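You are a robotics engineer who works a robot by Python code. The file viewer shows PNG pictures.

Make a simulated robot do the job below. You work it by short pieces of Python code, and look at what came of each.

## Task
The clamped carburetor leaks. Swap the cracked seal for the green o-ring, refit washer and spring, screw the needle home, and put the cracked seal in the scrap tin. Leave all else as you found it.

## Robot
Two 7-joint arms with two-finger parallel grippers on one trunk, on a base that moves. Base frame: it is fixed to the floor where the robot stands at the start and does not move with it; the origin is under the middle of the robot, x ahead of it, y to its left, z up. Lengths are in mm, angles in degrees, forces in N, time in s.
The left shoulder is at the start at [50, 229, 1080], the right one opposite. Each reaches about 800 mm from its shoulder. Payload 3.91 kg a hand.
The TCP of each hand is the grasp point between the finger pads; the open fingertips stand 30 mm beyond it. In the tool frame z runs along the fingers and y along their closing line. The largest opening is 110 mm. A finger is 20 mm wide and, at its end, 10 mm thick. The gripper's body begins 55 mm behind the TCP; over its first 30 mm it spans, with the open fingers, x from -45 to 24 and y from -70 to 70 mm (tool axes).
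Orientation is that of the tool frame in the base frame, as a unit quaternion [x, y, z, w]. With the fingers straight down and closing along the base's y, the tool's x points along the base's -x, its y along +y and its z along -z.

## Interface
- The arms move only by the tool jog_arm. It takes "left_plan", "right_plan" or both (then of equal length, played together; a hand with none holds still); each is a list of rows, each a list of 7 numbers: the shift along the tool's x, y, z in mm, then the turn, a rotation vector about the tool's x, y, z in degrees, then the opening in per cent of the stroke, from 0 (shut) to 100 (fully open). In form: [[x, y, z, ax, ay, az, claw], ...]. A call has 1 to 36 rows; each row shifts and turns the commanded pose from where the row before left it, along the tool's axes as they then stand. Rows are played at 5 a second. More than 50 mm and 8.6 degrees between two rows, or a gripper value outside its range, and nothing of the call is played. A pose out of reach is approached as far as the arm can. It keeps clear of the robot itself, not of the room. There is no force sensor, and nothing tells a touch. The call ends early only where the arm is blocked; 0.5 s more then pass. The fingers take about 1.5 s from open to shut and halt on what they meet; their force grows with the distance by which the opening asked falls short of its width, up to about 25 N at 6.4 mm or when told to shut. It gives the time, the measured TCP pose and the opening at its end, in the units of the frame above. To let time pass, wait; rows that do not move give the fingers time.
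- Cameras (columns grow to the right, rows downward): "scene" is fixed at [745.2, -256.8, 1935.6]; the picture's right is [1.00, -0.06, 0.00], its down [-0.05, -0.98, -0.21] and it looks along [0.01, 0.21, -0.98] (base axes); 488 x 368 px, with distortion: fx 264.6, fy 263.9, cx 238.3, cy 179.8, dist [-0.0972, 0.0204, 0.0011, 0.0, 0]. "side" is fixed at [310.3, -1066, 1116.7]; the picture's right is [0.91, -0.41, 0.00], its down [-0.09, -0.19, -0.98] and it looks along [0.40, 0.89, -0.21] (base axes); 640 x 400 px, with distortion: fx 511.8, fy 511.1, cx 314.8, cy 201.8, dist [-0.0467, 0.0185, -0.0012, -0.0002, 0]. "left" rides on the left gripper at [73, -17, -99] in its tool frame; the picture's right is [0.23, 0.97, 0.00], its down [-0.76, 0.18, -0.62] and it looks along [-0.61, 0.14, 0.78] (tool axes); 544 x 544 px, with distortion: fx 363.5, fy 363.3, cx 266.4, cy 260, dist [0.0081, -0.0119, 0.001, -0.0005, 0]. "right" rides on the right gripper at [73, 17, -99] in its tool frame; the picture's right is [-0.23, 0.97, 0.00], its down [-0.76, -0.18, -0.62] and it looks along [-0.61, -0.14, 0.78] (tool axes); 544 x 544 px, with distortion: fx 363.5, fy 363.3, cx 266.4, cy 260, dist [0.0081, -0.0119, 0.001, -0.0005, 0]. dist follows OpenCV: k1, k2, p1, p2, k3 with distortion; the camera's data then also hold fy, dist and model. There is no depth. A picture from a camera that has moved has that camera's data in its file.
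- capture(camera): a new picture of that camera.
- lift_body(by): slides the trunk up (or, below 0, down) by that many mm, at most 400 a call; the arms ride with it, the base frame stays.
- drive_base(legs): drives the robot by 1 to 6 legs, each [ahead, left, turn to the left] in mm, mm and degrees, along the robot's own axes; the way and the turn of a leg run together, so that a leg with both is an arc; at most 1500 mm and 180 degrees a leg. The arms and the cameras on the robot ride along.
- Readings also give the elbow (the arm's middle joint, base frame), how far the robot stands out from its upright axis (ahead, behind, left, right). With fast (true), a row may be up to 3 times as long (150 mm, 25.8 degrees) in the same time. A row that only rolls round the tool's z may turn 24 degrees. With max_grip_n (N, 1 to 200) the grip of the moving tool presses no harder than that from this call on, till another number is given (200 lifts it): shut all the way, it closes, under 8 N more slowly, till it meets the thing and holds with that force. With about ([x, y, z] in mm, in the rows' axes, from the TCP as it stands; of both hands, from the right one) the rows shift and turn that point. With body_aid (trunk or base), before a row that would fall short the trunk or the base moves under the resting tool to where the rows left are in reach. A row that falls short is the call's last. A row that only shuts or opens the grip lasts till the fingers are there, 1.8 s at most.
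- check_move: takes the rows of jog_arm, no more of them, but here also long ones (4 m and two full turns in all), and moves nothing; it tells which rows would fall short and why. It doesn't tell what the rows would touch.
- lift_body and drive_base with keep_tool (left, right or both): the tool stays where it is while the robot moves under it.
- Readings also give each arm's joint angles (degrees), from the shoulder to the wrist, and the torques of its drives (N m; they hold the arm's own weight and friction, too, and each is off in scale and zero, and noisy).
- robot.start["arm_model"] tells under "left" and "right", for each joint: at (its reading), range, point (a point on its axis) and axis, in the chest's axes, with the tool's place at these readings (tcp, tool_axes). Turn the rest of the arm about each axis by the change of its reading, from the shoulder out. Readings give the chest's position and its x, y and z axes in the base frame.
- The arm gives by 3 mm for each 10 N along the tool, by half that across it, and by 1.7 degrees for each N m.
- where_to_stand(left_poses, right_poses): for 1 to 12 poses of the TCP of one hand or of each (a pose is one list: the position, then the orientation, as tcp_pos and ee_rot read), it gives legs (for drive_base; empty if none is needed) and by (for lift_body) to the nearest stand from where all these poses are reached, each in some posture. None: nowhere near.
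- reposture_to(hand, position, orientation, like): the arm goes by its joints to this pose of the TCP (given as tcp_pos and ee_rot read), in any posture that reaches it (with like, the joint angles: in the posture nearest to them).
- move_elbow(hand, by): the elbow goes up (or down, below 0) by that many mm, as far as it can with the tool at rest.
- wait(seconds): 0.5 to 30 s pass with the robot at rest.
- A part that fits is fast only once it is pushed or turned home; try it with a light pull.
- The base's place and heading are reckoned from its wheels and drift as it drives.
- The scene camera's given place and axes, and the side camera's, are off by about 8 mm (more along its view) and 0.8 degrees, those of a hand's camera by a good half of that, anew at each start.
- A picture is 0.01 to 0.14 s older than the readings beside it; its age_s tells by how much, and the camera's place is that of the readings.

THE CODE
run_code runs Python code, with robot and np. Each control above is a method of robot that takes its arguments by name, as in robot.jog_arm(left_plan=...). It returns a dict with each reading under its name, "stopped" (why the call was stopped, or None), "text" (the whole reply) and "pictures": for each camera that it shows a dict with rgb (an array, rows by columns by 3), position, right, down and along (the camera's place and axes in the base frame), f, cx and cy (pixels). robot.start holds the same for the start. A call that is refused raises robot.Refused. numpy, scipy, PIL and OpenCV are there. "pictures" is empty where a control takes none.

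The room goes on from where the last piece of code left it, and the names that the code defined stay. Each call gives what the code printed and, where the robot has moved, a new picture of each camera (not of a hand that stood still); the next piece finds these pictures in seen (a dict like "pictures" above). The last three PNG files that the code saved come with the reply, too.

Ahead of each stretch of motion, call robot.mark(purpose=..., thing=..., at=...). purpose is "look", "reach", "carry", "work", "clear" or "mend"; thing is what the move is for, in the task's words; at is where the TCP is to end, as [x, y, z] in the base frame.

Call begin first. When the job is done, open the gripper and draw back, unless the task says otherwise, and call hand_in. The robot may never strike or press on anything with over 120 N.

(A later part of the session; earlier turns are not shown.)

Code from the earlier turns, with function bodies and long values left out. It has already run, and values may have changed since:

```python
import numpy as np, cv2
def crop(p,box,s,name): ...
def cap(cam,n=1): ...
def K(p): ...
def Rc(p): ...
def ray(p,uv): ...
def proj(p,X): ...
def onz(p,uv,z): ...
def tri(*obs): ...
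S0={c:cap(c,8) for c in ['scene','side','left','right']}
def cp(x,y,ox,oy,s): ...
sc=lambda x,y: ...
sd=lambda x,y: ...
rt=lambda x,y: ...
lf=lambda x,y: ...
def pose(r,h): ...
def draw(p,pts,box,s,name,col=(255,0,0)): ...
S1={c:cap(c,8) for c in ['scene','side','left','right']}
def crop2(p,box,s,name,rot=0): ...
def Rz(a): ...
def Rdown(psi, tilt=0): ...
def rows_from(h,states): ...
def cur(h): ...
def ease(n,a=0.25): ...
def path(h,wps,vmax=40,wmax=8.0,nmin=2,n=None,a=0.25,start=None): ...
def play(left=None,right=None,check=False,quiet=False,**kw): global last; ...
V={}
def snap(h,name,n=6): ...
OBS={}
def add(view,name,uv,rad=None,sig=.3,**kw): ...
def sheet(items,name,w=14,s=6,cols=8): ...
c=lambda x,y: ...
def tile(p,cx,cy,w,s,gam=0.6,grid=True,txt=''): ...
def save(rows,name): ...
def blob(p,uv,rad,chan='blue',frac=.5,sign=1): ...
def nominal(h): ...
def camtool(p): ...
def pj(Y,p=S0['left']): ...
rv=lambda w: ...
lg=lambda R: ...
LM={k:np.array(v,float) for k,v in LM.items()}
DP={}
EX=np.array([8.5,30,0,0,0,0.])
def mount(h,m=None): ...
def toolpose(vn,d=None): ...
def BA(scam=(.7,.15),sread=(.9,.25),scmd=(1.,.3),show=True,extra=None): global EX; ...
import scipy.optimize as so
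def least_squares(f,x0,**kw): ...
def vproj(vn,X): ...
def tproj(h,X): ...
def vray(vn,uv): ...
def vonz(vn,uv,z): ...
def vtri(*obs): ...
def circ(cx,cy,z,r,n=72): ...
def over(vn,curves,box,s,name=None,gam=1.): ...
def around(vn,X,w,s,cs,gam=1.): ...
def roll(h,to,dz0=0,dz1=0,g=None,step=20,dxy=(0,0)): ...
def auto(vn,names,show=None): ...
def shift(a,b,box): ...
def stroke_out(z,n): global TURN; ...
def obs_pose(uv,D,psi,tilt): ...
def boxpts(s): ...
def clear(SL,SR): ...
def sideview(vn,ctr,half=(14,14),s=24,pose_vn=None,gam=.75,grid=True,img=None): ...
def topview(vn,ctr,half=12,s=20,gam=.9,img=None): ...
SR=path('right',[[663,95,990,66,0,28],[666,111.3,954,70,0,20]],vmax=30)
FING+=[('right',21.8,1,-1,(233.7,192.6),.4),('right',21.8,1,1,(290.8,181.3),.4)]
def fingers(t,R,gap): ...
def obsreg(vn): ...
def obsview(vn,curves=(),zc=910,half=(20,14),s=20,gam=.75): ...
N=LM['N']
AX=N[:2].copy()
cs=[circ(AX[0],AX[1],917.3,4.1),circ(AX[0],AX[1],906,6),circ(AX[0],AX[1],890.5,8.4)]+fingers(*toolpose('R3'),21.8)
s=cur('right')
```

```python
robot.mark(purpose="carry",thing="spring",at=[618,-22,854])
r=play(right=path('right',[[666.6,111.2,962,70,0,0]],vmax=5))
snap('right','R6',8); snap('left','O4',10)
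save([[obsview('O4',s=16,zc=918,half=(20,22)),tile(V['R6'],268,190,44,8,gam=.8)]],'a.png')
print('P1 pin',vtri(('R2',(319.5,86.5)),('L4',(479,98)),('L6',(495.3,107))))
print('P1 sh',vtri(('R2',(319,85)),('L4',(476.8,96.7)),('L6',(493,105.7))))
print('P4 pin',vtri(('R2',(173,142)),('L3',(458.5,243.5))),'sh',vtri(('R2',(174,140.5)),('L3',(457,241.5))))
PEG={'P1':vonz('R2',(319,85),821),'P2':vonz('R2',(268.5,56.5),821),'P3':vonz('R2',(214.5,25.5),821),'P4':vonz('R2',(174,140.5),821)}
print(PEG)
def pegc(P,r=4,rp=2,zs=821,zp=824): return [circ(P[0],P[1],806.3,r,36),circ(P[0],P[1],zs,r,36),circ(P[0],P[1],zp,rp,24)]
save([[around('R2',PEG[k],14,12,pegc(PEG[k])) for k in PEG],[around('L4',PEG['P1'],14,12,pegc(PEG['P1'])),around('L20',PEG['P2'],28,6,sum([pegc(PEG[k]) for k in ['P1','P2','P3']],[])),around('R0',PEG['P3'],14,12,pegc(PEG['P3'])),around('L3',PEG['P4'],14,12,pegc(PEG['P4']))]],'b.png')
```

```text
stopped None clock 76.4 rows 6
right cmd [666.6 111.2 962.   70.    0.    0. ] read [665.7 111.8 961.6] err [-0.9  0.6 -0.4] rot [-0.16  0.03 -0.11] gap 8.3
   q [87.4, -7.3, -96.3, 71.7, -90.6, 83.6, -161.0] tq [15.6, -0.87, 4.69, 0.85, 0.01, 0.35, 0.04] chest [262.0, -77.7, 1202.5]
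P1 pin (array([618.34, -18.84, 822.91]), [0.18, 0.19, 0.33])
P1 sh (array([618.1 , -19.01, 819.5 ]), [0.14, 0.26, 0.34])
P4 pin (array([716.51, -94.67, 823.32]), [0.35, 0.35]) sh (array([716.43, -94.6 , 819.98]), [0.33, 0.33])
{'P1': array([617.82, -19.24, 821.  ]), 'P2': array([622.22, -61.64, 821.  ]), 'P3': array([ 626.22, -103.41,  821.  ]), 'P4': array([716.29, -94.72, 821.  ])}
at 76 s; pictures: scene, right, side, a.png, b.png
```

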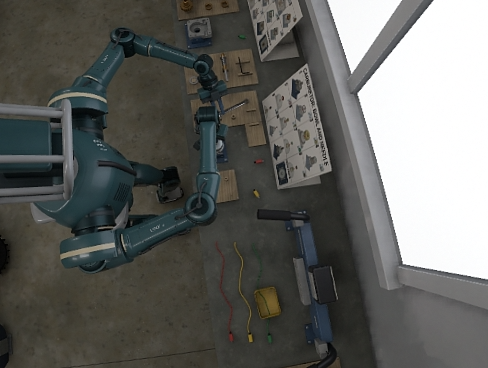

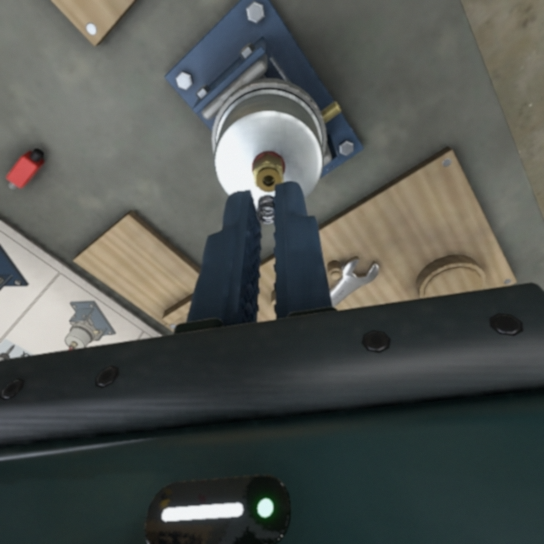

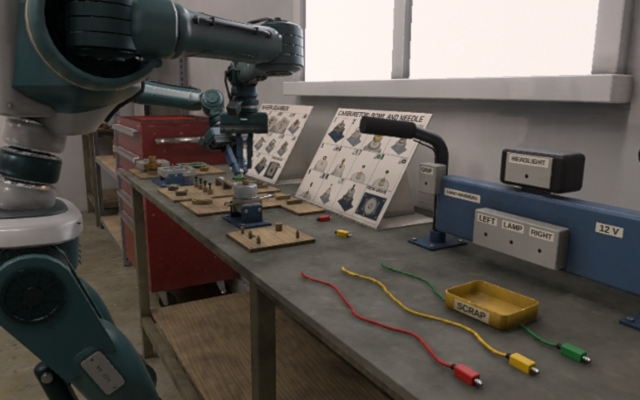

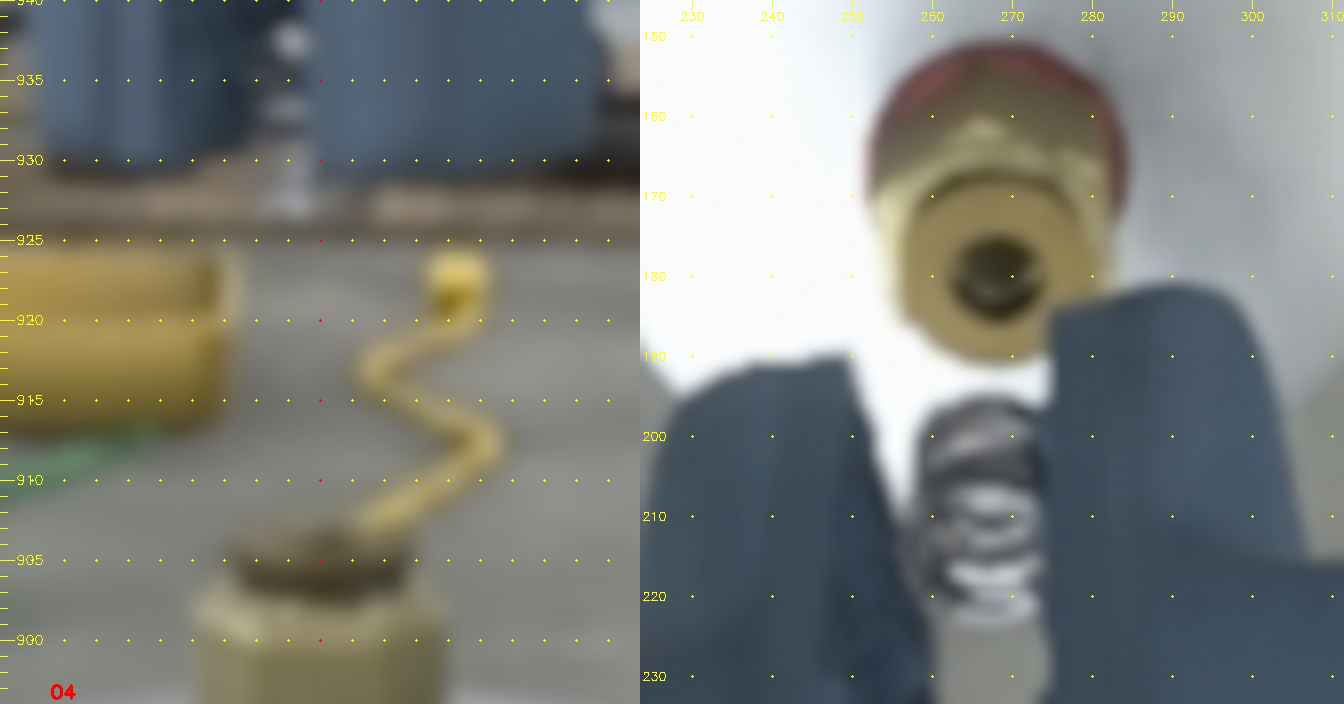

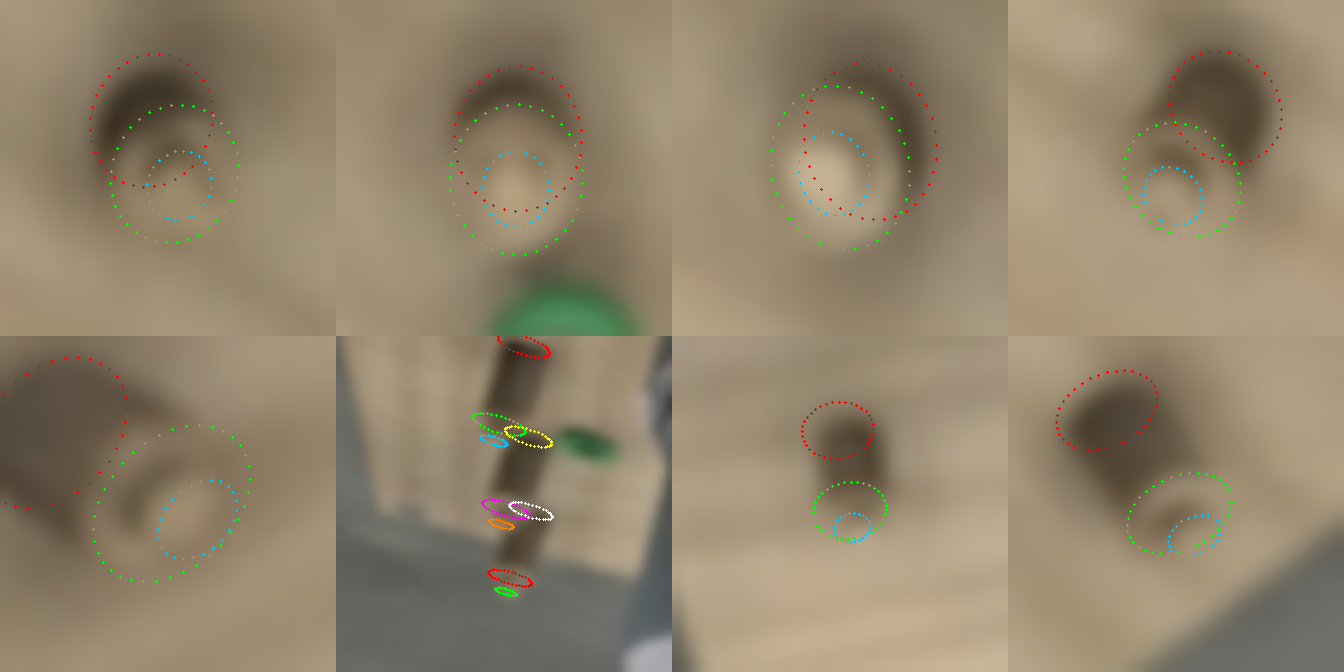

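```python
print('grip end',tri((S0['scene'],(257.5,214.3)),(S0['side'],(364,124.5))), tri((S0['scene'],(257.5,214.3)),(S0['side'],(364,124.5)),(S1['right'],(193,260))))
it=auto('R4',['B1','B3','B4','S4','W1'])+auto('R6',['B1','B3','B4','S4','W1','K2'])
BA(show=False)
for v in ['R3','R4','R6']: print(v,toolpose(v)[0]-V[v]['cmd'][:3])
def tray(h,uv,z):
    p=V['R1']; x=cv2.undistortPoints(np.array([[uv]],float),K(p),np.array(p['dist'],float))[0,0]
    tc,M=mount(h); d=M.T@np.array([x[0],x[1],1]); return tc+d*(z-tc[2])/d[2]
print('spring top in tool',tray('right',(266.8,214.3),22.5), 'axis in tool at grasp',toolpose('R4')[1].T@(np.r_[AX,917.3]-toolpose('R4')[0]))
robot.mark(purpose="carry",thing="spring",at=[716.6,-94.9,854])
SR=path('right',[[680,45,955,70,0,0],[712,-75,895,70,0,0],[716.7,-95,861.5,70,0,0]],vmax=28)
play(right=SR,check=True)
r=play(right=SR); snap('right','R7',8)
save([[tile(V['R7'],268,200,44,10,gam=.8)]],'a.png')
draw(V['R7'],[vproj('R7',X) for X in LM.values()],(0,0,544,360),2.6,'b.png')
```

```text
grip end (array([ 812. , -189.9, 1051.4]), [1.0, 1.0]) (array([ 809.6, -194.1, 1051.7]), [5.0, 1.1, 4.9])
cost 85.4708771553102 mountL [10.45 -2.89 -4.42 -0.03  0.06  0.03] [0.35 0.23 0.55 0.06 0.08 0.08] 
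mountR [ 1.98  1.1  -4.83  0.58  0.55 -0.44] [0.35 0.29 0.59 0.09 0.1  0.08] 
EX [ 9.65 30.2   0.85 -0.98 -1.65  0.01] [0.1  0.48 0.1  0.8  1.49 0.12]
R3 [-0.63  0.47 -0.38]
R4 [-0.29  0.78 -0.11]
R6 [ 0.02  1.05 -0.53]
spring top in tool [ 1.2   0.13 22.5 ] axis in tool at grasp [ 0.4   0.16 23.4 ]
12 rows every row is in reach
stopped None clock 79.3 rows 12
right cmd [716.7 -95.  861.5  70.    0.    0. ] read [716.3 -93.  861.8] err [-0.4  2.   0.3] rot [-0.16  0.03 -0.11] gap 8.3
   q [79.9, 27.2, -104.5, 94.4, -100.9, 72.0, -170.1] tq [14.93, -1.35, 5.6, 1.65, 0.05, 0.41, 0.06] chest [262.0, -77.7, 1202.5]
at 79 s; pictures: scene, right, side, a.png, b.png
```

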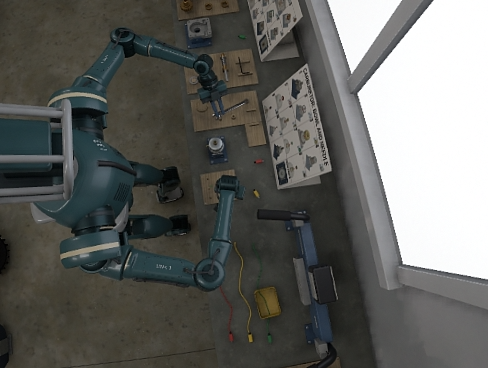

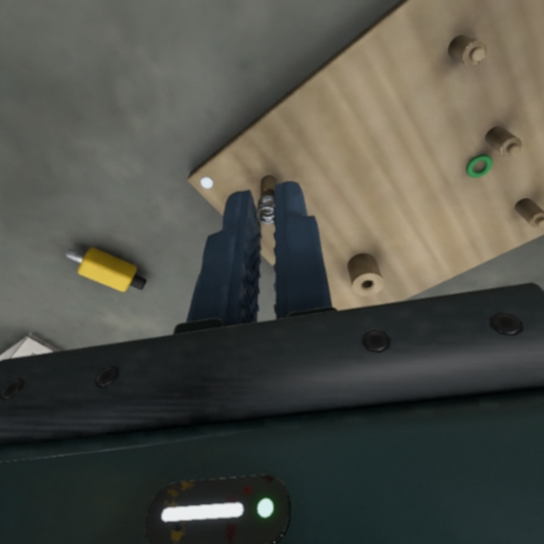

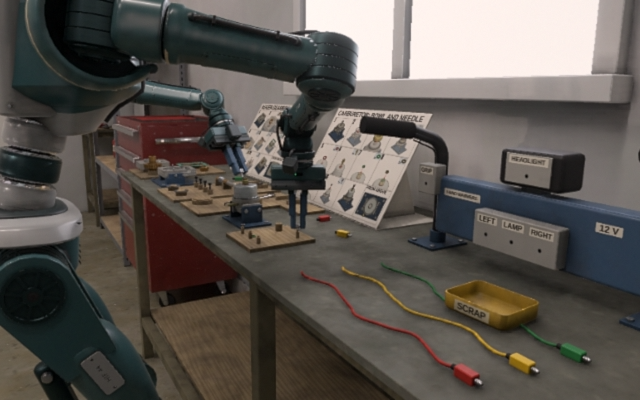

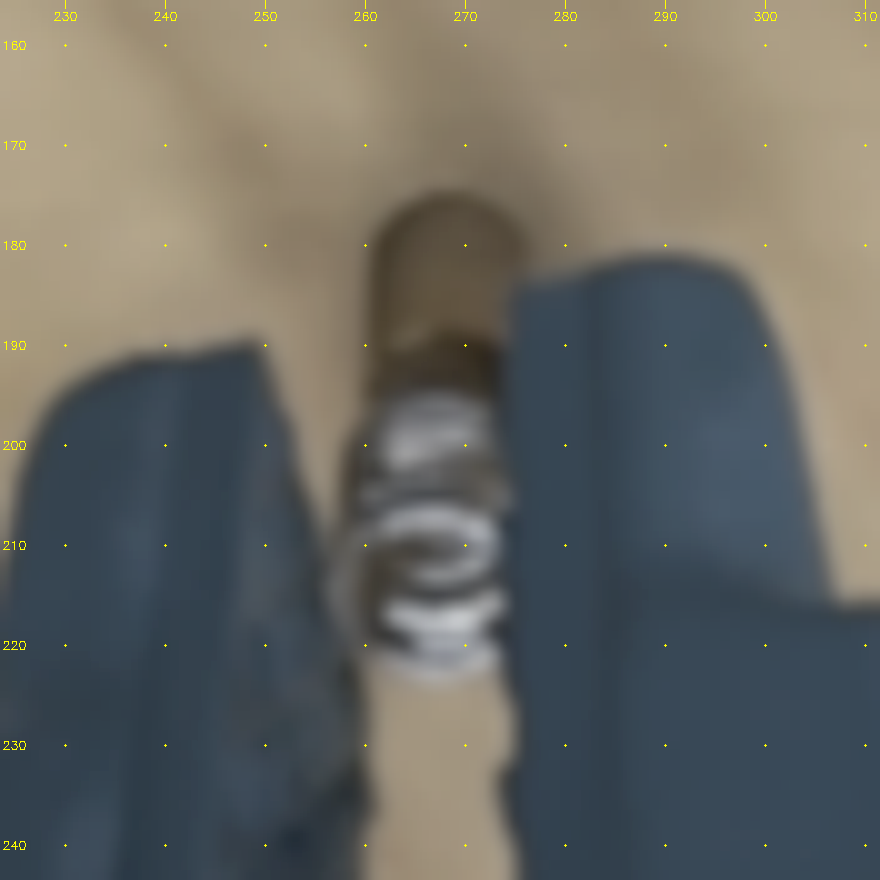

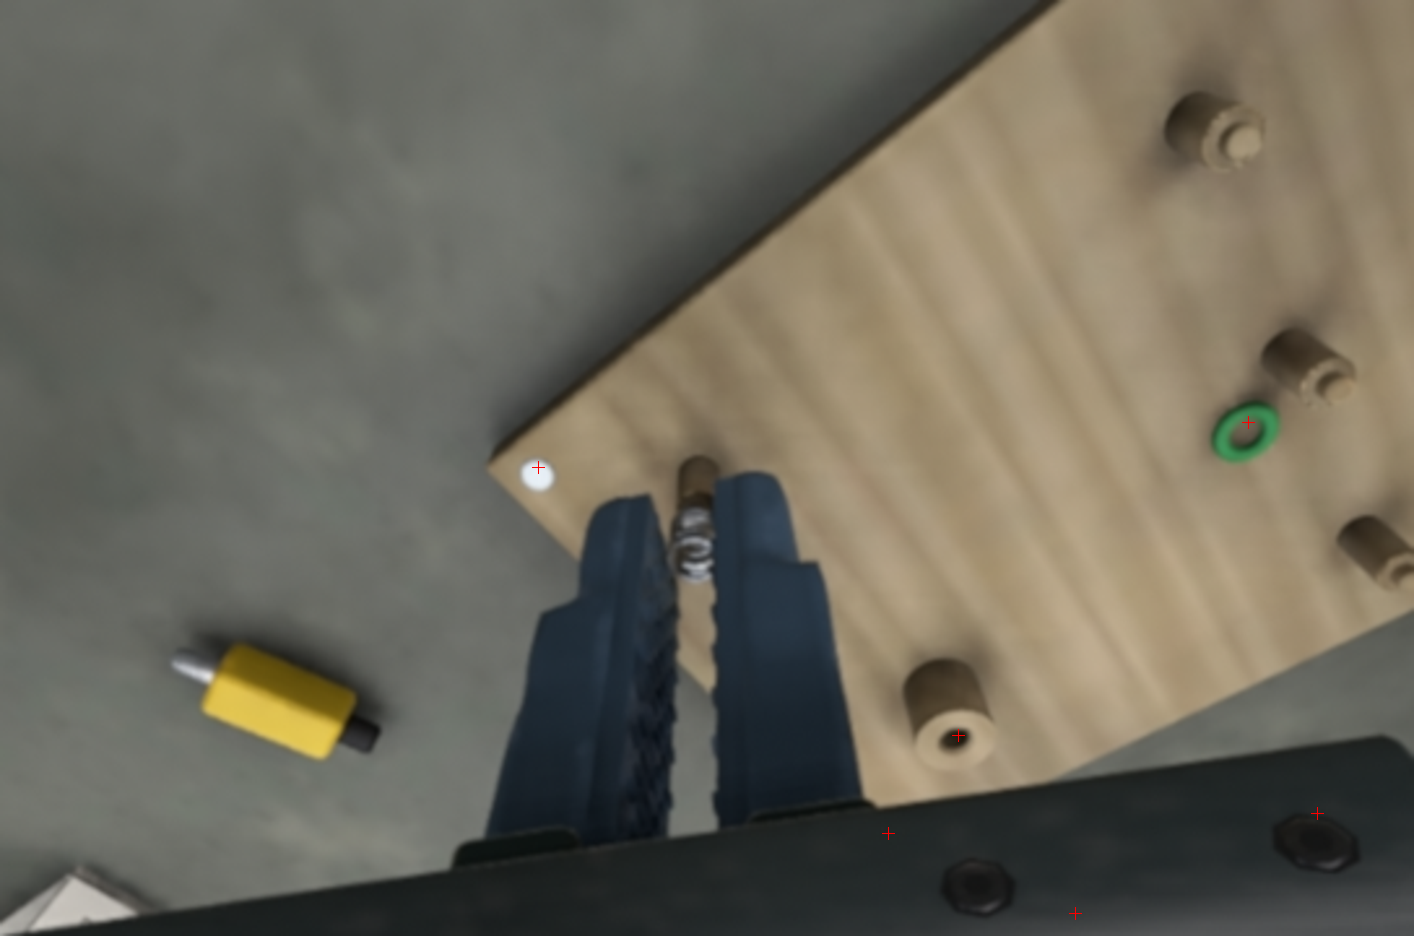

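```python
add('R7','S3',c(537,475),9,chan='chroma'); add('R7','K',c(956,739),6,chan='gray',sign=-1); add('R7','G',c(1246,432),sig=.35)
add('R7','Q3',c(1242,143),sig=.4); add('R2','Q3',(212.7,26.3),sig=.4); LM['Q3']=np.array([626.3,-103.4,823])
add('R7','Q2',c(1338,390),sig=.5); add('R2','Q2',(268.5,57.5),sig=.5); LM['Q2']=np.array([622.3,-61.4,823])
for v,uv in [('R2',(319.5,86.5)),('L4',(479,98)),('L6',(495.3,107))]: add(v,'Q1',uv,sig=.5)
LM['Q1']=np.array([618.3,-18.8,823])
for v,uv in [('R2',(173,142)),('L3',(458.5,243.5))]: add(v,'Q4',uv,sig=.5)
LM['Q4']=np.array([716.5,-94.6,823])
BA()
t,R=toolpose('R7'); sp=t+R@np.array([.8,.1,33.7]); print('spring foot',sp)
Q=LM['Q4']
cs=[circ(Q[0],Q[1],806.6,3.5,36),circ(Q[0],Q[1],820,3.5,36),circ(sp[0],sp[1],sp[2],4.15,36),circ(sp[0],sp[1],sp[2]+11.3,4.15,36)]
def pegc(P,r=4,rp=2,zs=820,zp=823): return [circ(P[0],P[1],806.6,r,36),circ(P[0],P[1],zs,r,36),circ(P[0],P[1],zp,rp,24)]
save([[around('R7',[Q[0],Q[1],822],28,12,cs,.7),around('R7',LM['Q3']-[0,0,6],28,12,pegc(LM['Q3'],4.2,2.3))],[around('R7',LM['Q2']-[0,0,6],28,12,pegc(LM['Q2'],4,2)),around('R7',LM['G'],28,12,[circ(*LM['G'],5.5),circ(*LM['G'],3)])]],'a.png')
```

```text
L0 -cam [ 0.09  0.23  0.25 -0.04  0.02 -0.05] -read [-0.33 -0.56 -0.15] [0.01 0.03 0.02] -cmd
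L1 -cam [-0.51  0.05  0.35 -0.02 -0.03  0.06] -read [ 0.76 -0.11 -0.41] [ 0.01  0.03 -0.11] -cmd [ 0.12 -0.06 -0.06] [ 0.01  0.03 -0.14]
L18 -cam [ 0.22  0.32  0.26  0.15 -0.05  0.11] -read [ 0.24  0.18 -1.39] [-0.05 -0.05 -0.06] -cmd [-0.46  0.38  0.61] [-0.07  0.11 -0.26]
L19 -cam [ 0.12  0.16  1.14  0.06 -0.08  0.1 ] -read [ 0.16 -0.18 -0.92] [-0.08 -0.03 -0.07] -cmd [ 0.16 -0.18 -0.12] [-0.1   0.13 -0.28]
L2 -cam [-0.3  -0.89  0.55  0.04  0.01  0.06] -read [-0.36 -0.56 -0.4 ] [-0.12  0.09 -0.16] -cmd [ 1.14 -0.36 -0.1 ] [ 0.15 -0.12 -0.05]
     px [('S3', array([ 0.1, -1.9]))]
L20 -cam [-0.22 -0.42  1.02 -0.03 -0.05  0.02] -read [0.03 0.78 0.17] [-0.04 -0.1   0.03] -cmd [ 0.63 -0.37 -0.12] [-0.09  0.2  -0.34]
L3 -cam [-0.35  0.67  0.17 -0.01 -0.05  0.13] -read [ 0.32 -0.05  0.11] [ 0.05 -0.19 -0.02] -cmd [ 0.42 -0.05 -0.39] [ 0.21  0.09 -0.22]
L4 -cam [ 0.15 -0.38  0.4  -0.02  0.07  0.04] -read [ 0.67 -0.24 -0.59] [-0.08  0.03  0.04] -cmd [-0.13  0.36 -0.49] [-0.08  0.03 -0.05]
L5 -cam [-0.03  0.4   0.86  0.01  0.02  0.05] -read [-0.27 -0.11 -0.47] [-0.06  0.11 -0.08] -cmd [-0.37 -0.01  0.23] [-0.06  0.11 -0.02]
L6 -cam [-0.07  0.41  0.8   0.03 -0.01  0.  ] -read [-0.29 -0.1  -0.55] [-0.02  0.07 -0.1 ] -cmd
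L7 -cam [-0.05 -0.26  0.31 -0.05 -0.02  0.01] -read [ 0.1  -0.82 -0.58] [ 0.03 -0.01 -0.05] -cmd
R0 -cam [-0.05 -0.09 -0.09 -0.08 -0.06  0.03] -read [0.26 0.3  0.37] [-0.01 -0.04 -0.02] -cmd
R1 -cam [ 0.39 -0.5   0.4   0.03  0.03  0.  ] -read [-0.61  1.1  -0.38] [0.06 0.01 0.01] -cmd [-0.08  0.25  0.02] [ 0.06  0.01 -0.02]
R2 -cam [-0.67 -0.01 -0.67  0.05  0.01  0.08] -read [ 0.56 -0.07  0.52] [ 0.01  0.04 -0.12] -cmd [ 0.16  0.73 -0.18] [-0.04  0.15  0.06]
R3 -cam [-0.1   0.49 -0.18  0.11 -0.04  0.02] -read [0.81 0.7  0.  ] [ 0.12  0.   -0.01] -cmd [-0.59  0.5  -0.3 ] [-0.04  0.03  0.04]
R4 -cam [-0.5  -0.9  -0.21 -0.01 -0.   -0.04] -read [-0.35  1.   -0.4 ] [0.04 0.07 0.12] -cmd [-0.25  0.8  -0.  ] [-0.12  0.1   0.01]
R6 -cam [ 0.36 -0.69 -0.56 -0.07 -0.07 -0.06] -read [ 0.96  0.46 -0.05] [-0.05  0.09  0.09] -cmd [ 0.06  1.06 -0.45] [-0.21  0.12 -0.02]
     px [('K2', array([-0.9, -5.5]))]
R7 -cam [-0.83 -0.8   0.32  0.02 -0.04  0.01] -read [ 0.52 -1.43 -1.17] [-0.03  0.01  0.09] -cmd [ 0.12  0.57 -0.87] [-0.19  0.04 -0.02]
finger right 109.9 1 -1 [-0.73  0.4 ]
finger right 109.9 -1 -1 [-1.29 -0.  ]
B1 [631.35 160.26 807.51] [0.22 0.24 0.57]
B2 [691.22 166.19 807.46] [0.21 0.24 0.57]
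B3 [701.24  62.54 807.53] [0.2  0.21 0.58]
B4 [641.35  56.64 807.5 ] [0.21 0.21 0.58]
G [632.04 -51.61 808.75] [0.3  0.32 0.66]
K [699.77 -25.95 823.72] [0.27 0.29 0.61]
K2 [747.08 259.81 821.97] [0.33 0.35 0.59]
N [666.   111.65 927.34] [0.23 0.22 0.6 ]
Q1 [618.51 -18.6  823.33] [0.34 0.34 0.77]
Q2 [622.62 -61.14 823.44] [0.35 0.45 0.86]
Q3 [ 627.1  -103.5   824.53] [0.35 0.38 0.85]
Q4 [716.51 -94.21 823.73] [0.49 0.52 0.94]
S1 [593.97  -2.96 807.37] [0.28 0.28 0.6 ]
S2 [ 605.98 -123.86  807.45] [0.71 0.56 0.63]
S3 [ 741.07 -110.35  807.51] [0.37 0.37 0.61]
S4 [729.27  10.07 807.42] [0.28 0.28 0.61]
W1 [573.19 209.62 807.48] [0.31 0.34 0.61]
W2 [867.95 238.29 807.46] [0.56 0.45 0.63]
cost 92.73645545636886 mountL [10.43 -2.92 -4.29 -0.03  0.05  0.01] [0.35 0.23 0.55 0.06 0.08 0.07] 
mountR [ 2.01  1.04 -4.6   0.57  0.52 -0.47] [0.34 0.28 0.59 0.09 0.09 0.08] 
EX [ 9.65 30.26  0.83 -0.59 -1.86  0.03] [0.1  0.49 0.1  0.78 1.48 0.12]
spring foot [716.43 -95.26 826.93]
at 79 s; pictures: a.png
```

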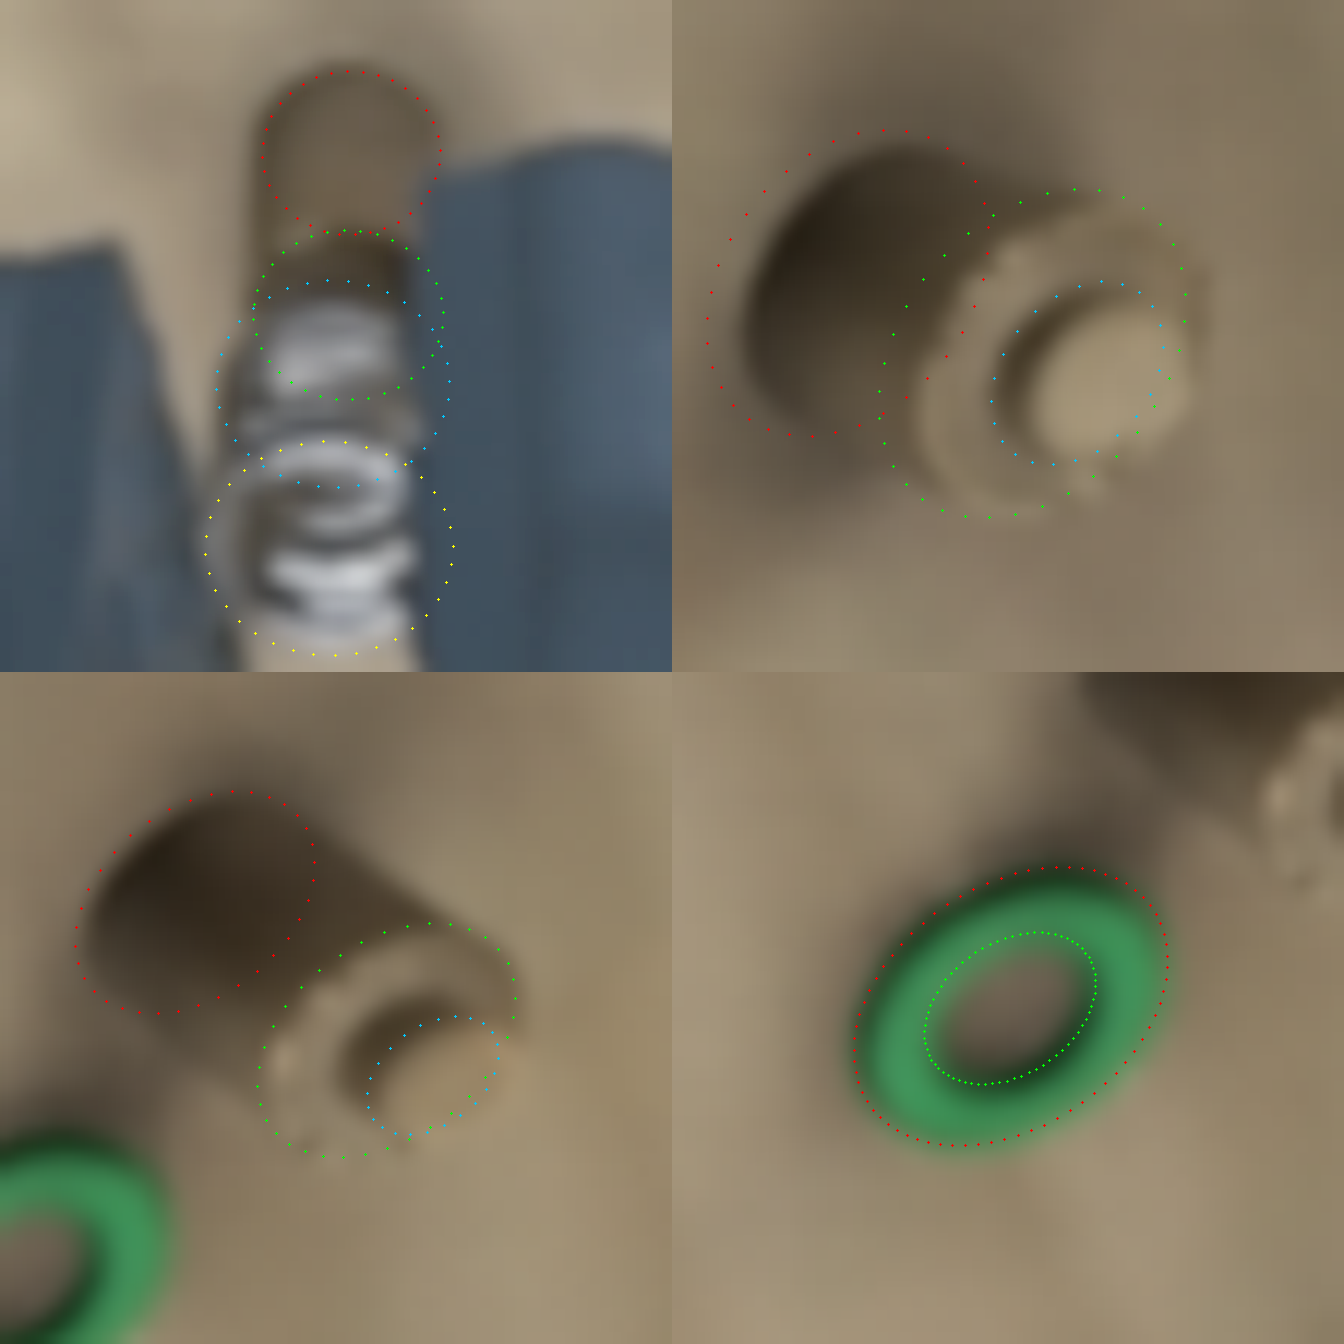

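```python
OBS.pop(('R6','K2'))
r=play(right=[[716.8,-94.5,860.5,69.5,0,0],[716.8,-94.5,859,69,0,0],[716.8,-94.5,857.5,69,0,0],[716.8,-94.5,856.3,69,0,0]])
snap('right','R8',8)
print('spring in hand',shift('R7','R8',(258,203,276,226)))
save([[tile(V['R7'],268,200,33,10,gam=.7),tile(V['R8'],268,200,33,10,gam=.7)]],'a.png')
add('R8','S3',vproj('R8',LM['S3']),9,chan='chroma'); add('R8','K',vproj('R8',LM['K']),6,chan='gray',sign=-1)
def track(a,b,l,w=12):
    uv=OBS[(a,l)][0]; g=vproj(b,LM[l]); u,v=np.round(uv).astype(int)
    A=V[a]['f32'].mean(2).astype(np.float32); B=V[b]['f32'].mean(2).astype(np.float32)
    d=g-vproj(a,LM[l]); W=np.array([[1,0,u-w+d[0]],[0,1,v-w+d[1]]],np.float32)
    cc,W=cv2.findTransformECC(A[v-w:v+w+1,u-w:u+w+1].copy(),B,W,cv2.MOTION_AFFINE,(3,100,1e-6),None,1)
    q=W@np.array([uv[0]-u+w,uv[1]-v+w,1]); OBS[(b,l)]=(q,OBS[(a,l)][1]); return q,cc
for l in ['G','Q3','Q2']: print(l,track('R7','R8',l,14))
BA(show=False); print(toolpose('R7')[0],toolpose('R8')[0])
```

```text
stopped None clock 80.5 rows 4
right cmd [716.8 -94.5 856.3  69.    0.    0. ] read [715.9 -95.5 855.9] err [-0.9 -1.  -0.4] rot [-0.09 -0.06 -0.19] gap 8.3
   q [79.4, 27.0, -104.7, 94.0, -101.4, 71.6, -169.1] tq [14.37, -1.11, 5.26, 1.41, -0.01, 0.2, 0.05] chest [262.0, -77.7, 1202.5]
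spring in hand (array([-0.01, -0.04], dtype=float32), 0.987)
G (array([483.48, 166.58]), 0.9913003594445908)
Q3 (array([480.75,  52.75]), 0.9707436007521207)
Q2 (array([520.07, 150.12]), 0.9919352905066012)
cost 74.32295793584409 mountL [10.45 -2.96 -4.28 -0.04  0.05  0.  ] [0.35 0.22 0.55 0.06 0.08 0.07] 
mountR [ 2.2   1.07 -4.59  0.59  0.46 -0.49] [0.33 0.28 0.58 0.09 0.09 0.07] 
EX [ 9.66 30.28  0.84 -0.57 -1.84  0.03] [0.1  0.49 0.09 0.77 1.48 0.12]
[716.95 -94.38 860.72] [716.57 -94.29 855.96]
at 80 s; pictures: scene, right, side, a.png
```

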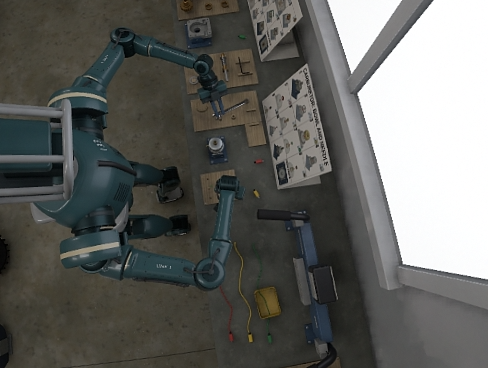

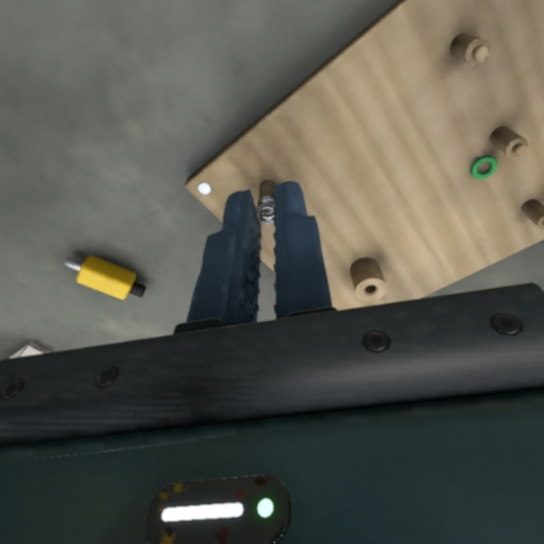

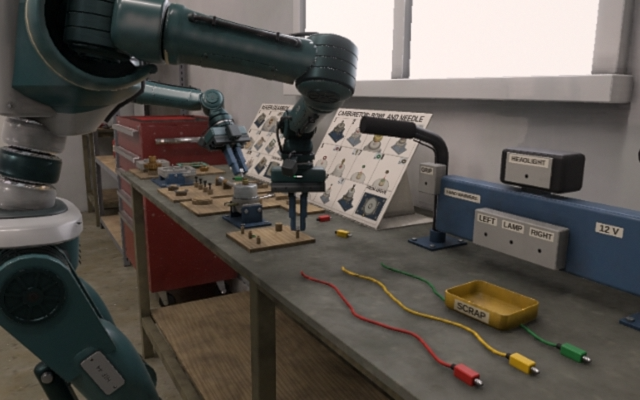

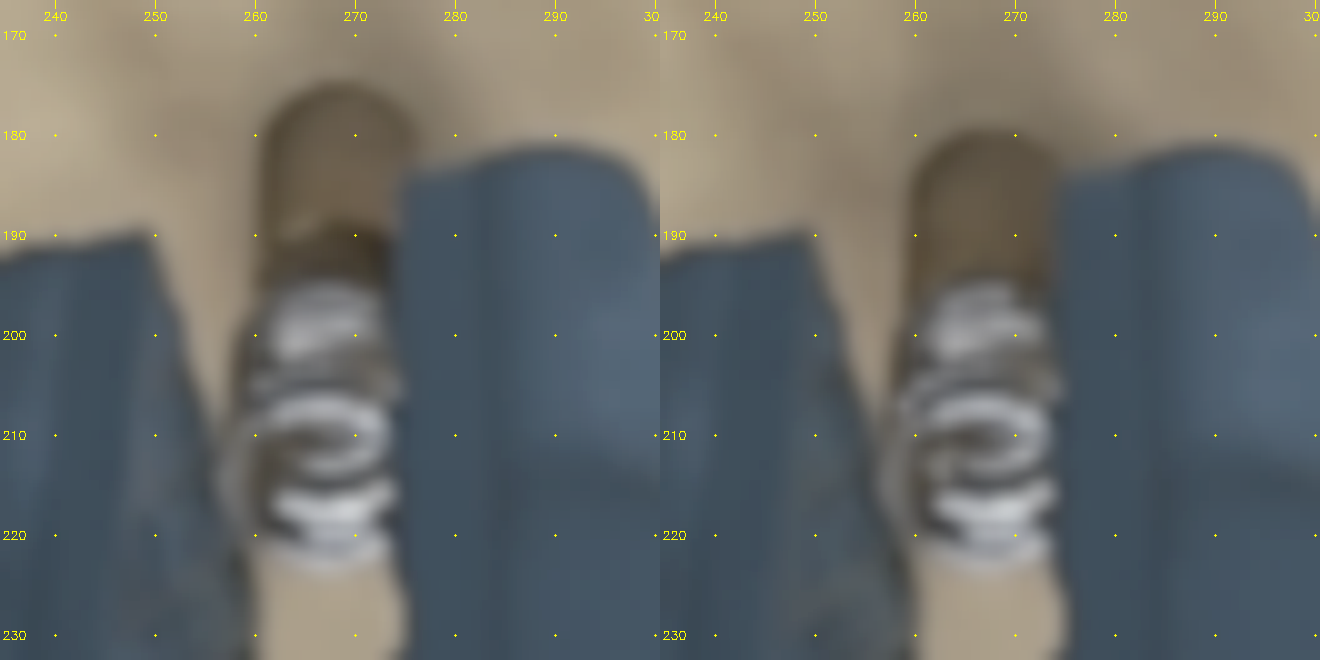

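```python
s=cur('right'); a=s+[0,0,-.5,0,0,0]; b=a.copy(); b[5]=16
robot.mark(purpose="clear",thing="spring",at=[716.8,-94.5,880])
r=play(right=[a,a,b]); snap('right','R9',8)
SPR=cur('right').copy()
save([[tile(V['R8'],268,200,33,10,gam=.7),tile(V['R9'],268,200,33,10,gam=.7)]],'a.png')
```

```text
stopped None clock 81.3 rows 3
right cmd [716.8 -94.5 855.8  69.    0.   16. ] read [716.6 -94.5 855.9] err [-0.2  0.   0.1] rot [-0.09 -0.06 -0.19] gap 17.3
   q [79.4, 27.0, -104.6, 93.8, -101.3, 71.6, -169.2] tq [14.54, -1.47, 4.87, 1.49, 0.0, 0.29, 0.02] chest [261.9, -77.7, 1202.5]
at 81 s; pictures: scene, right, side, a.png
```

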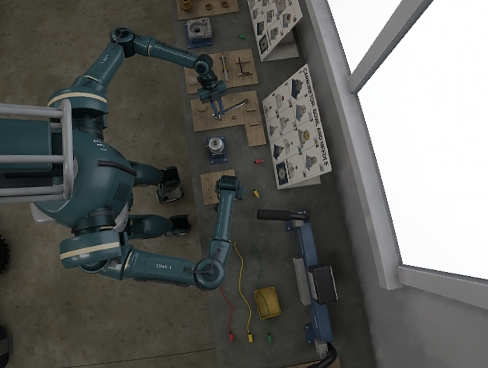

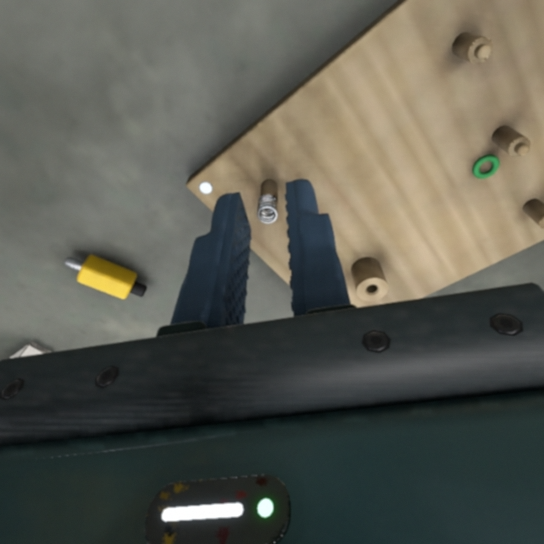

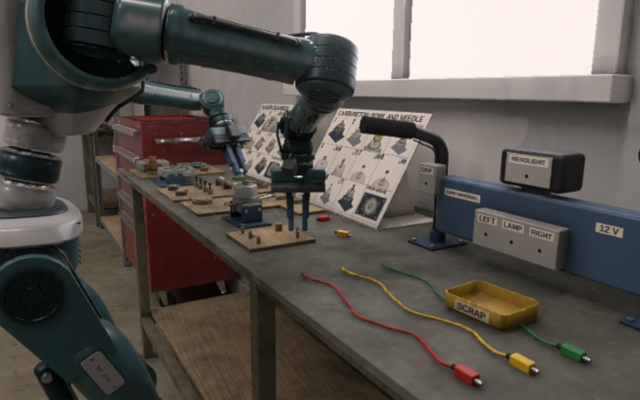

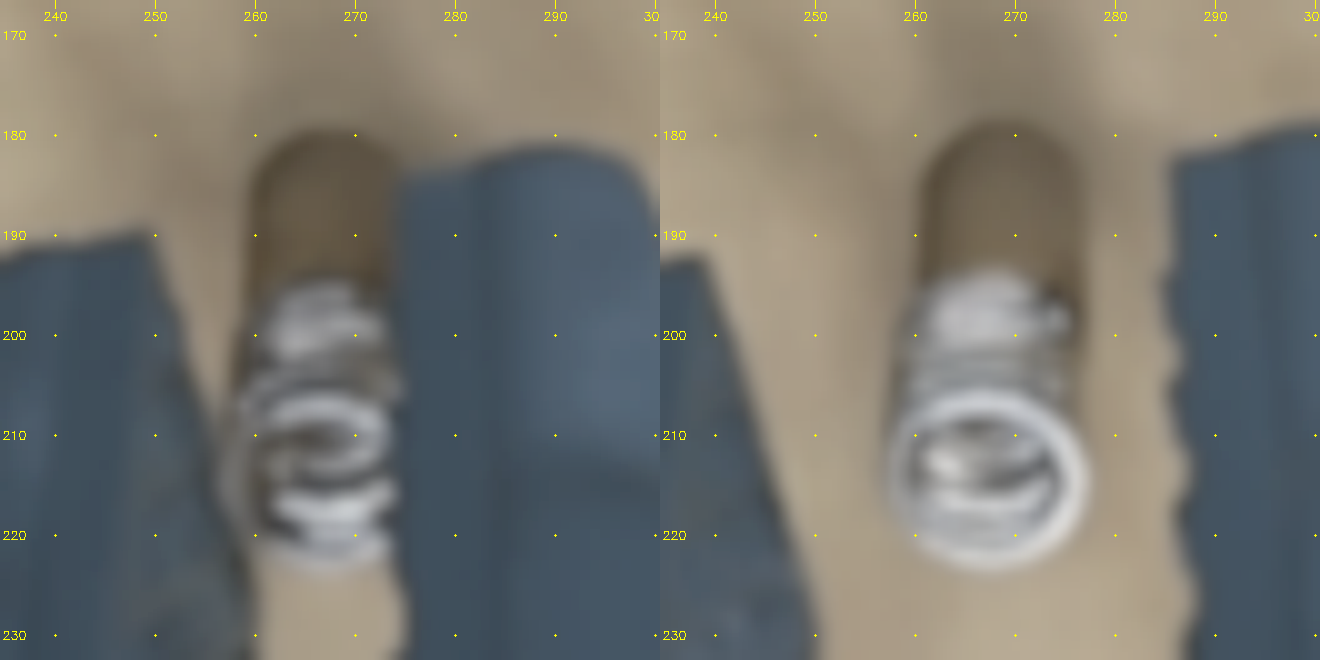

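```python
robot.mark(purpose="reach",thing="washer",at=[666.4,111,935.8])
S1_=np.array([cur('right')+[0,0,z,0,0,0] for z in (3,9,18)])
SR=path('right',[[716.6,-94,878,69,0,16],[705,-45,925,69.5,0,16],[675,75,965,70,0,16],[666.4,110.9,952,70,0,16],[666.4,110.9,939.5,70,0,16]],vmax=26)
print(SR.round(1))
r=play(right=SR); snap('right','R10',8); snap('left','O5',12)
def pnp(vn,names,quiet=False):
    auto(vn,names); p=V[vn]; t0,R0_=camtool(p); rd=pose(p['read'],p['hand']); tc,M=mount(p['hand'])
    X=np.array([LM[l] for l in names]); uv=np.array([OBS[(vn,l)][0] for l in names])
    def f(d):
        t=t0+d[:3]; R=rv(d[3:])@R0_
        return np.r_[((pj(((X-t)@R-tc)@M.T)-uv)/.3).ravel(),d[:3]/.7,d[3:]/.1,(t-rd[0])/.8,lg(R@rd[1].T)/.15,(t-p['cmd'][:3])/.8,lg(R@Rdown(*p['cmd'][3:5]).T)/.25]
    s=so.least_squares(f,np.zeros(6),loss='soft_l1',f_scale=2); DP[vn]=s.x; t,R=toolpose(vn)
    if not quiet: print(vn,'tool',t,'-cmd',t-p['cmd'][:3],'rot',lg(R@Rdown(*p['cmd'][3:5]).T),'px',np.abs(s.fun[:2*len(names)]*.3).max().round(2))
    return t,R
CL=['B1','B3','B4','S4','W1']
t,R=pnp('R10',CL); AX=LM['N'][:2].copy()
save([[obsview('O5',fingers(t,R,17.5),zc=906,half=(16,9),s=40)]],'a.png')
cs=[circ(AX[0],AX[1],906.2,6),circ(AX[0],AX[1],906.2,2.8),circ(AX[0],AX[1],890.8,8.4)]+fingers(t,R,17.5)
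save([[around('R10',[AX[0],AX[1],904],32,14,cs)]],'b.png')
```

```text
[[716.8 -94.5 859.8  69.    0.   16. ]
 [716.7 -94.3 871.3  69.    0.   16. ]
 [715.9 -91.4 887.3  69.    0.   16. ]
 [711.9 -74.4 906.2  69.2   0.   16. ]
 [706.3 -50.5 921.9  69.5   0.   16. ]
 [701.1 -28.9 933.6  69.6   0.   16. ]
 [695.2  -5.6 944.7  69.7   0.   16. ]
 [689.   19.  954.3  69.9   0.   16. ]
 [682.7  44.1 961.4  70.    0.   16. ]
 [676.5  68.8 964.8  70.    0.   16. ]
 [669.9  96.  961.6  70.    0.   16. ]
 [666.5 110.7 953.2  70.    0.   16. ]
 [666.4 110.9 943.8  70.    0.   16. ]
 [666.4 110.9 939.5  70.    0.   16. ]]
stopped None clock 84.4 rows 14
right cmd [666.4 110.9 939.5  70.    0.   16. ] read [664.9 112.  940. ] err [-1.5  1.1  0.5] rot [-0.16  0.03 -0.11] gap 17.3
   q [84.8, -7.5, -97.4, 70.9, -92.7, 82.1, -161.2] tq [14.81, -1.5, 5.42, 1.47, -0.07, 0.13, -0.02] chest [262.0, -77.7, 1202.5]
R10 tool [666.04 111.84 939.38] -cmd [-0.36  0.94 -0.12] rot [-0.15  0.03  0.02] px 0.14
at 84 s; pictures: scene, right, side, a.png, b.png
```

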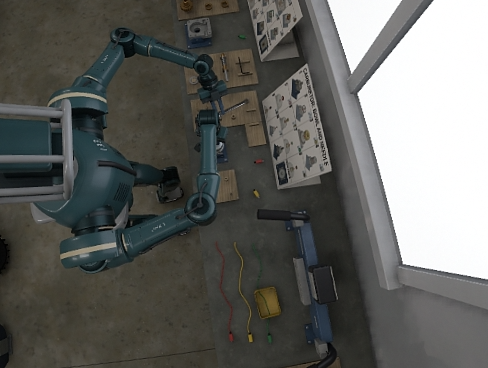

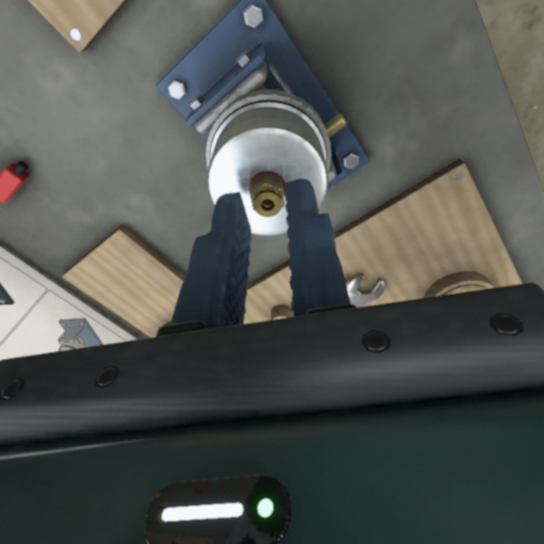

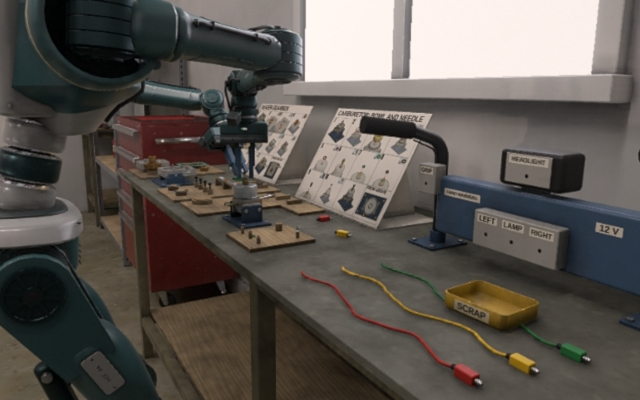

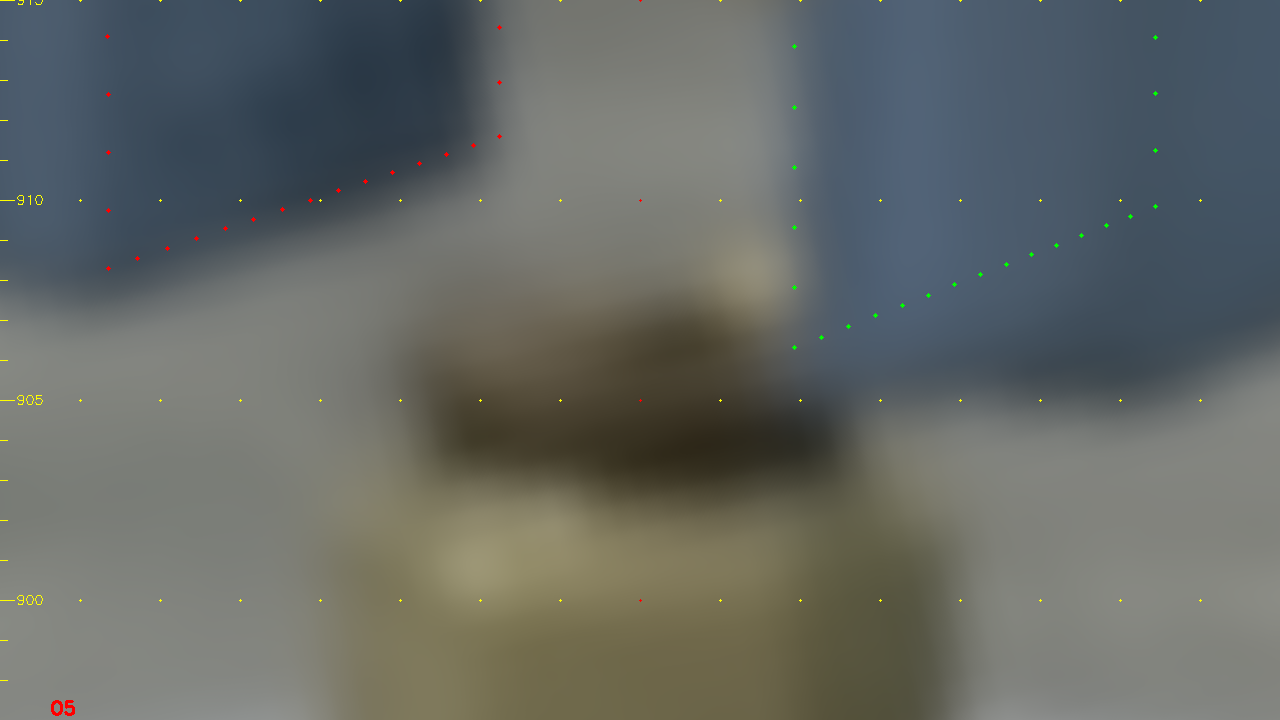

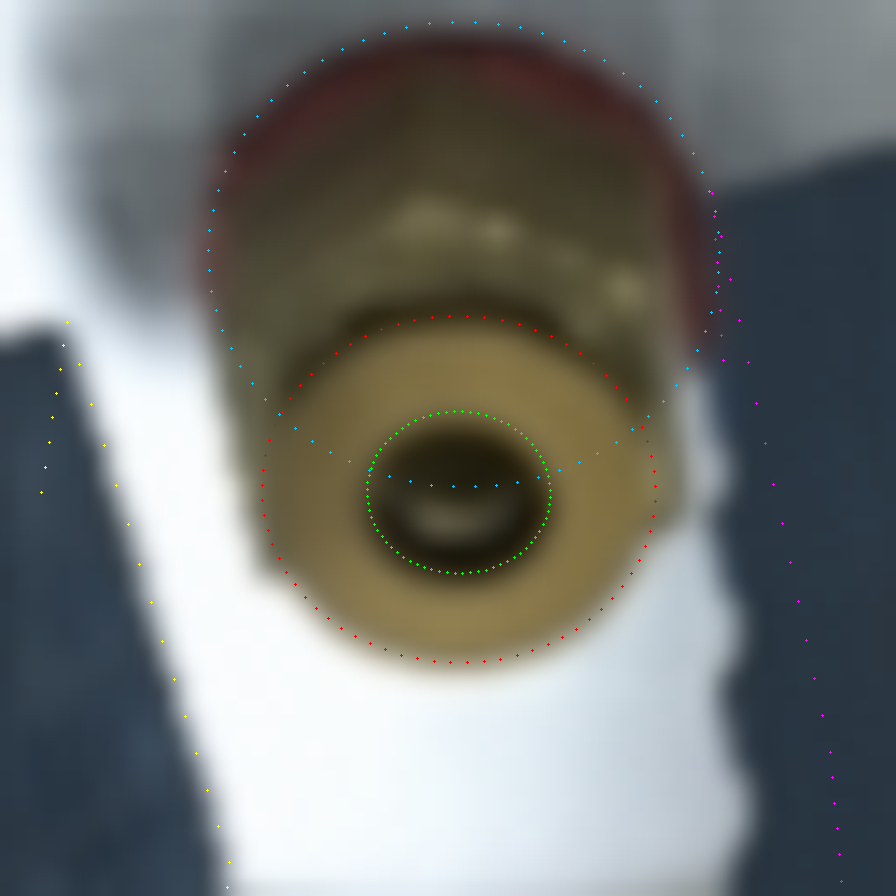

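```python
s=cur('right'); r=play(right=[s+[0,0,-1.5,0,0,0],s+[0,0,-3,0,0,0],s+[0,0,-3.8,0,0,0]])
snap('right','R11',8); snap('left','O6',12); t,R=pnp('R11',CL)
save([[obsview('O6',fingers(t-[0,0,.7],R,17.5),zc=905,half=(16,9),s=30),tile(V['R11'],268,203,27,10,gam=.8)]],'a.png')
```

```text
stopped None clock 85.3 rows 3
right cmd [666.4 110.9 935.7  70.    0.   16. ] read [665.4 110.6 935.8] err [-1.  -0.3  0.1] rot [-0.16  0.03 -0.04] gap 17.3
   q [84.5, -7.5, -97.7, 70.9, -93.0, 81.7, -161.3] tq [14.98, -1.25, 4.78, 1.17, -0.09, 0.2, 0.02] chest [261.9, -77.7, 1202.5]
R11 tool [666.09 111.21 935.56] -cmd [-0.31  0.31 -0.14] rot [-0.11 -0.01  0.04] px 0.2
at 85 s; pictures: scene, right, side, a.png
```

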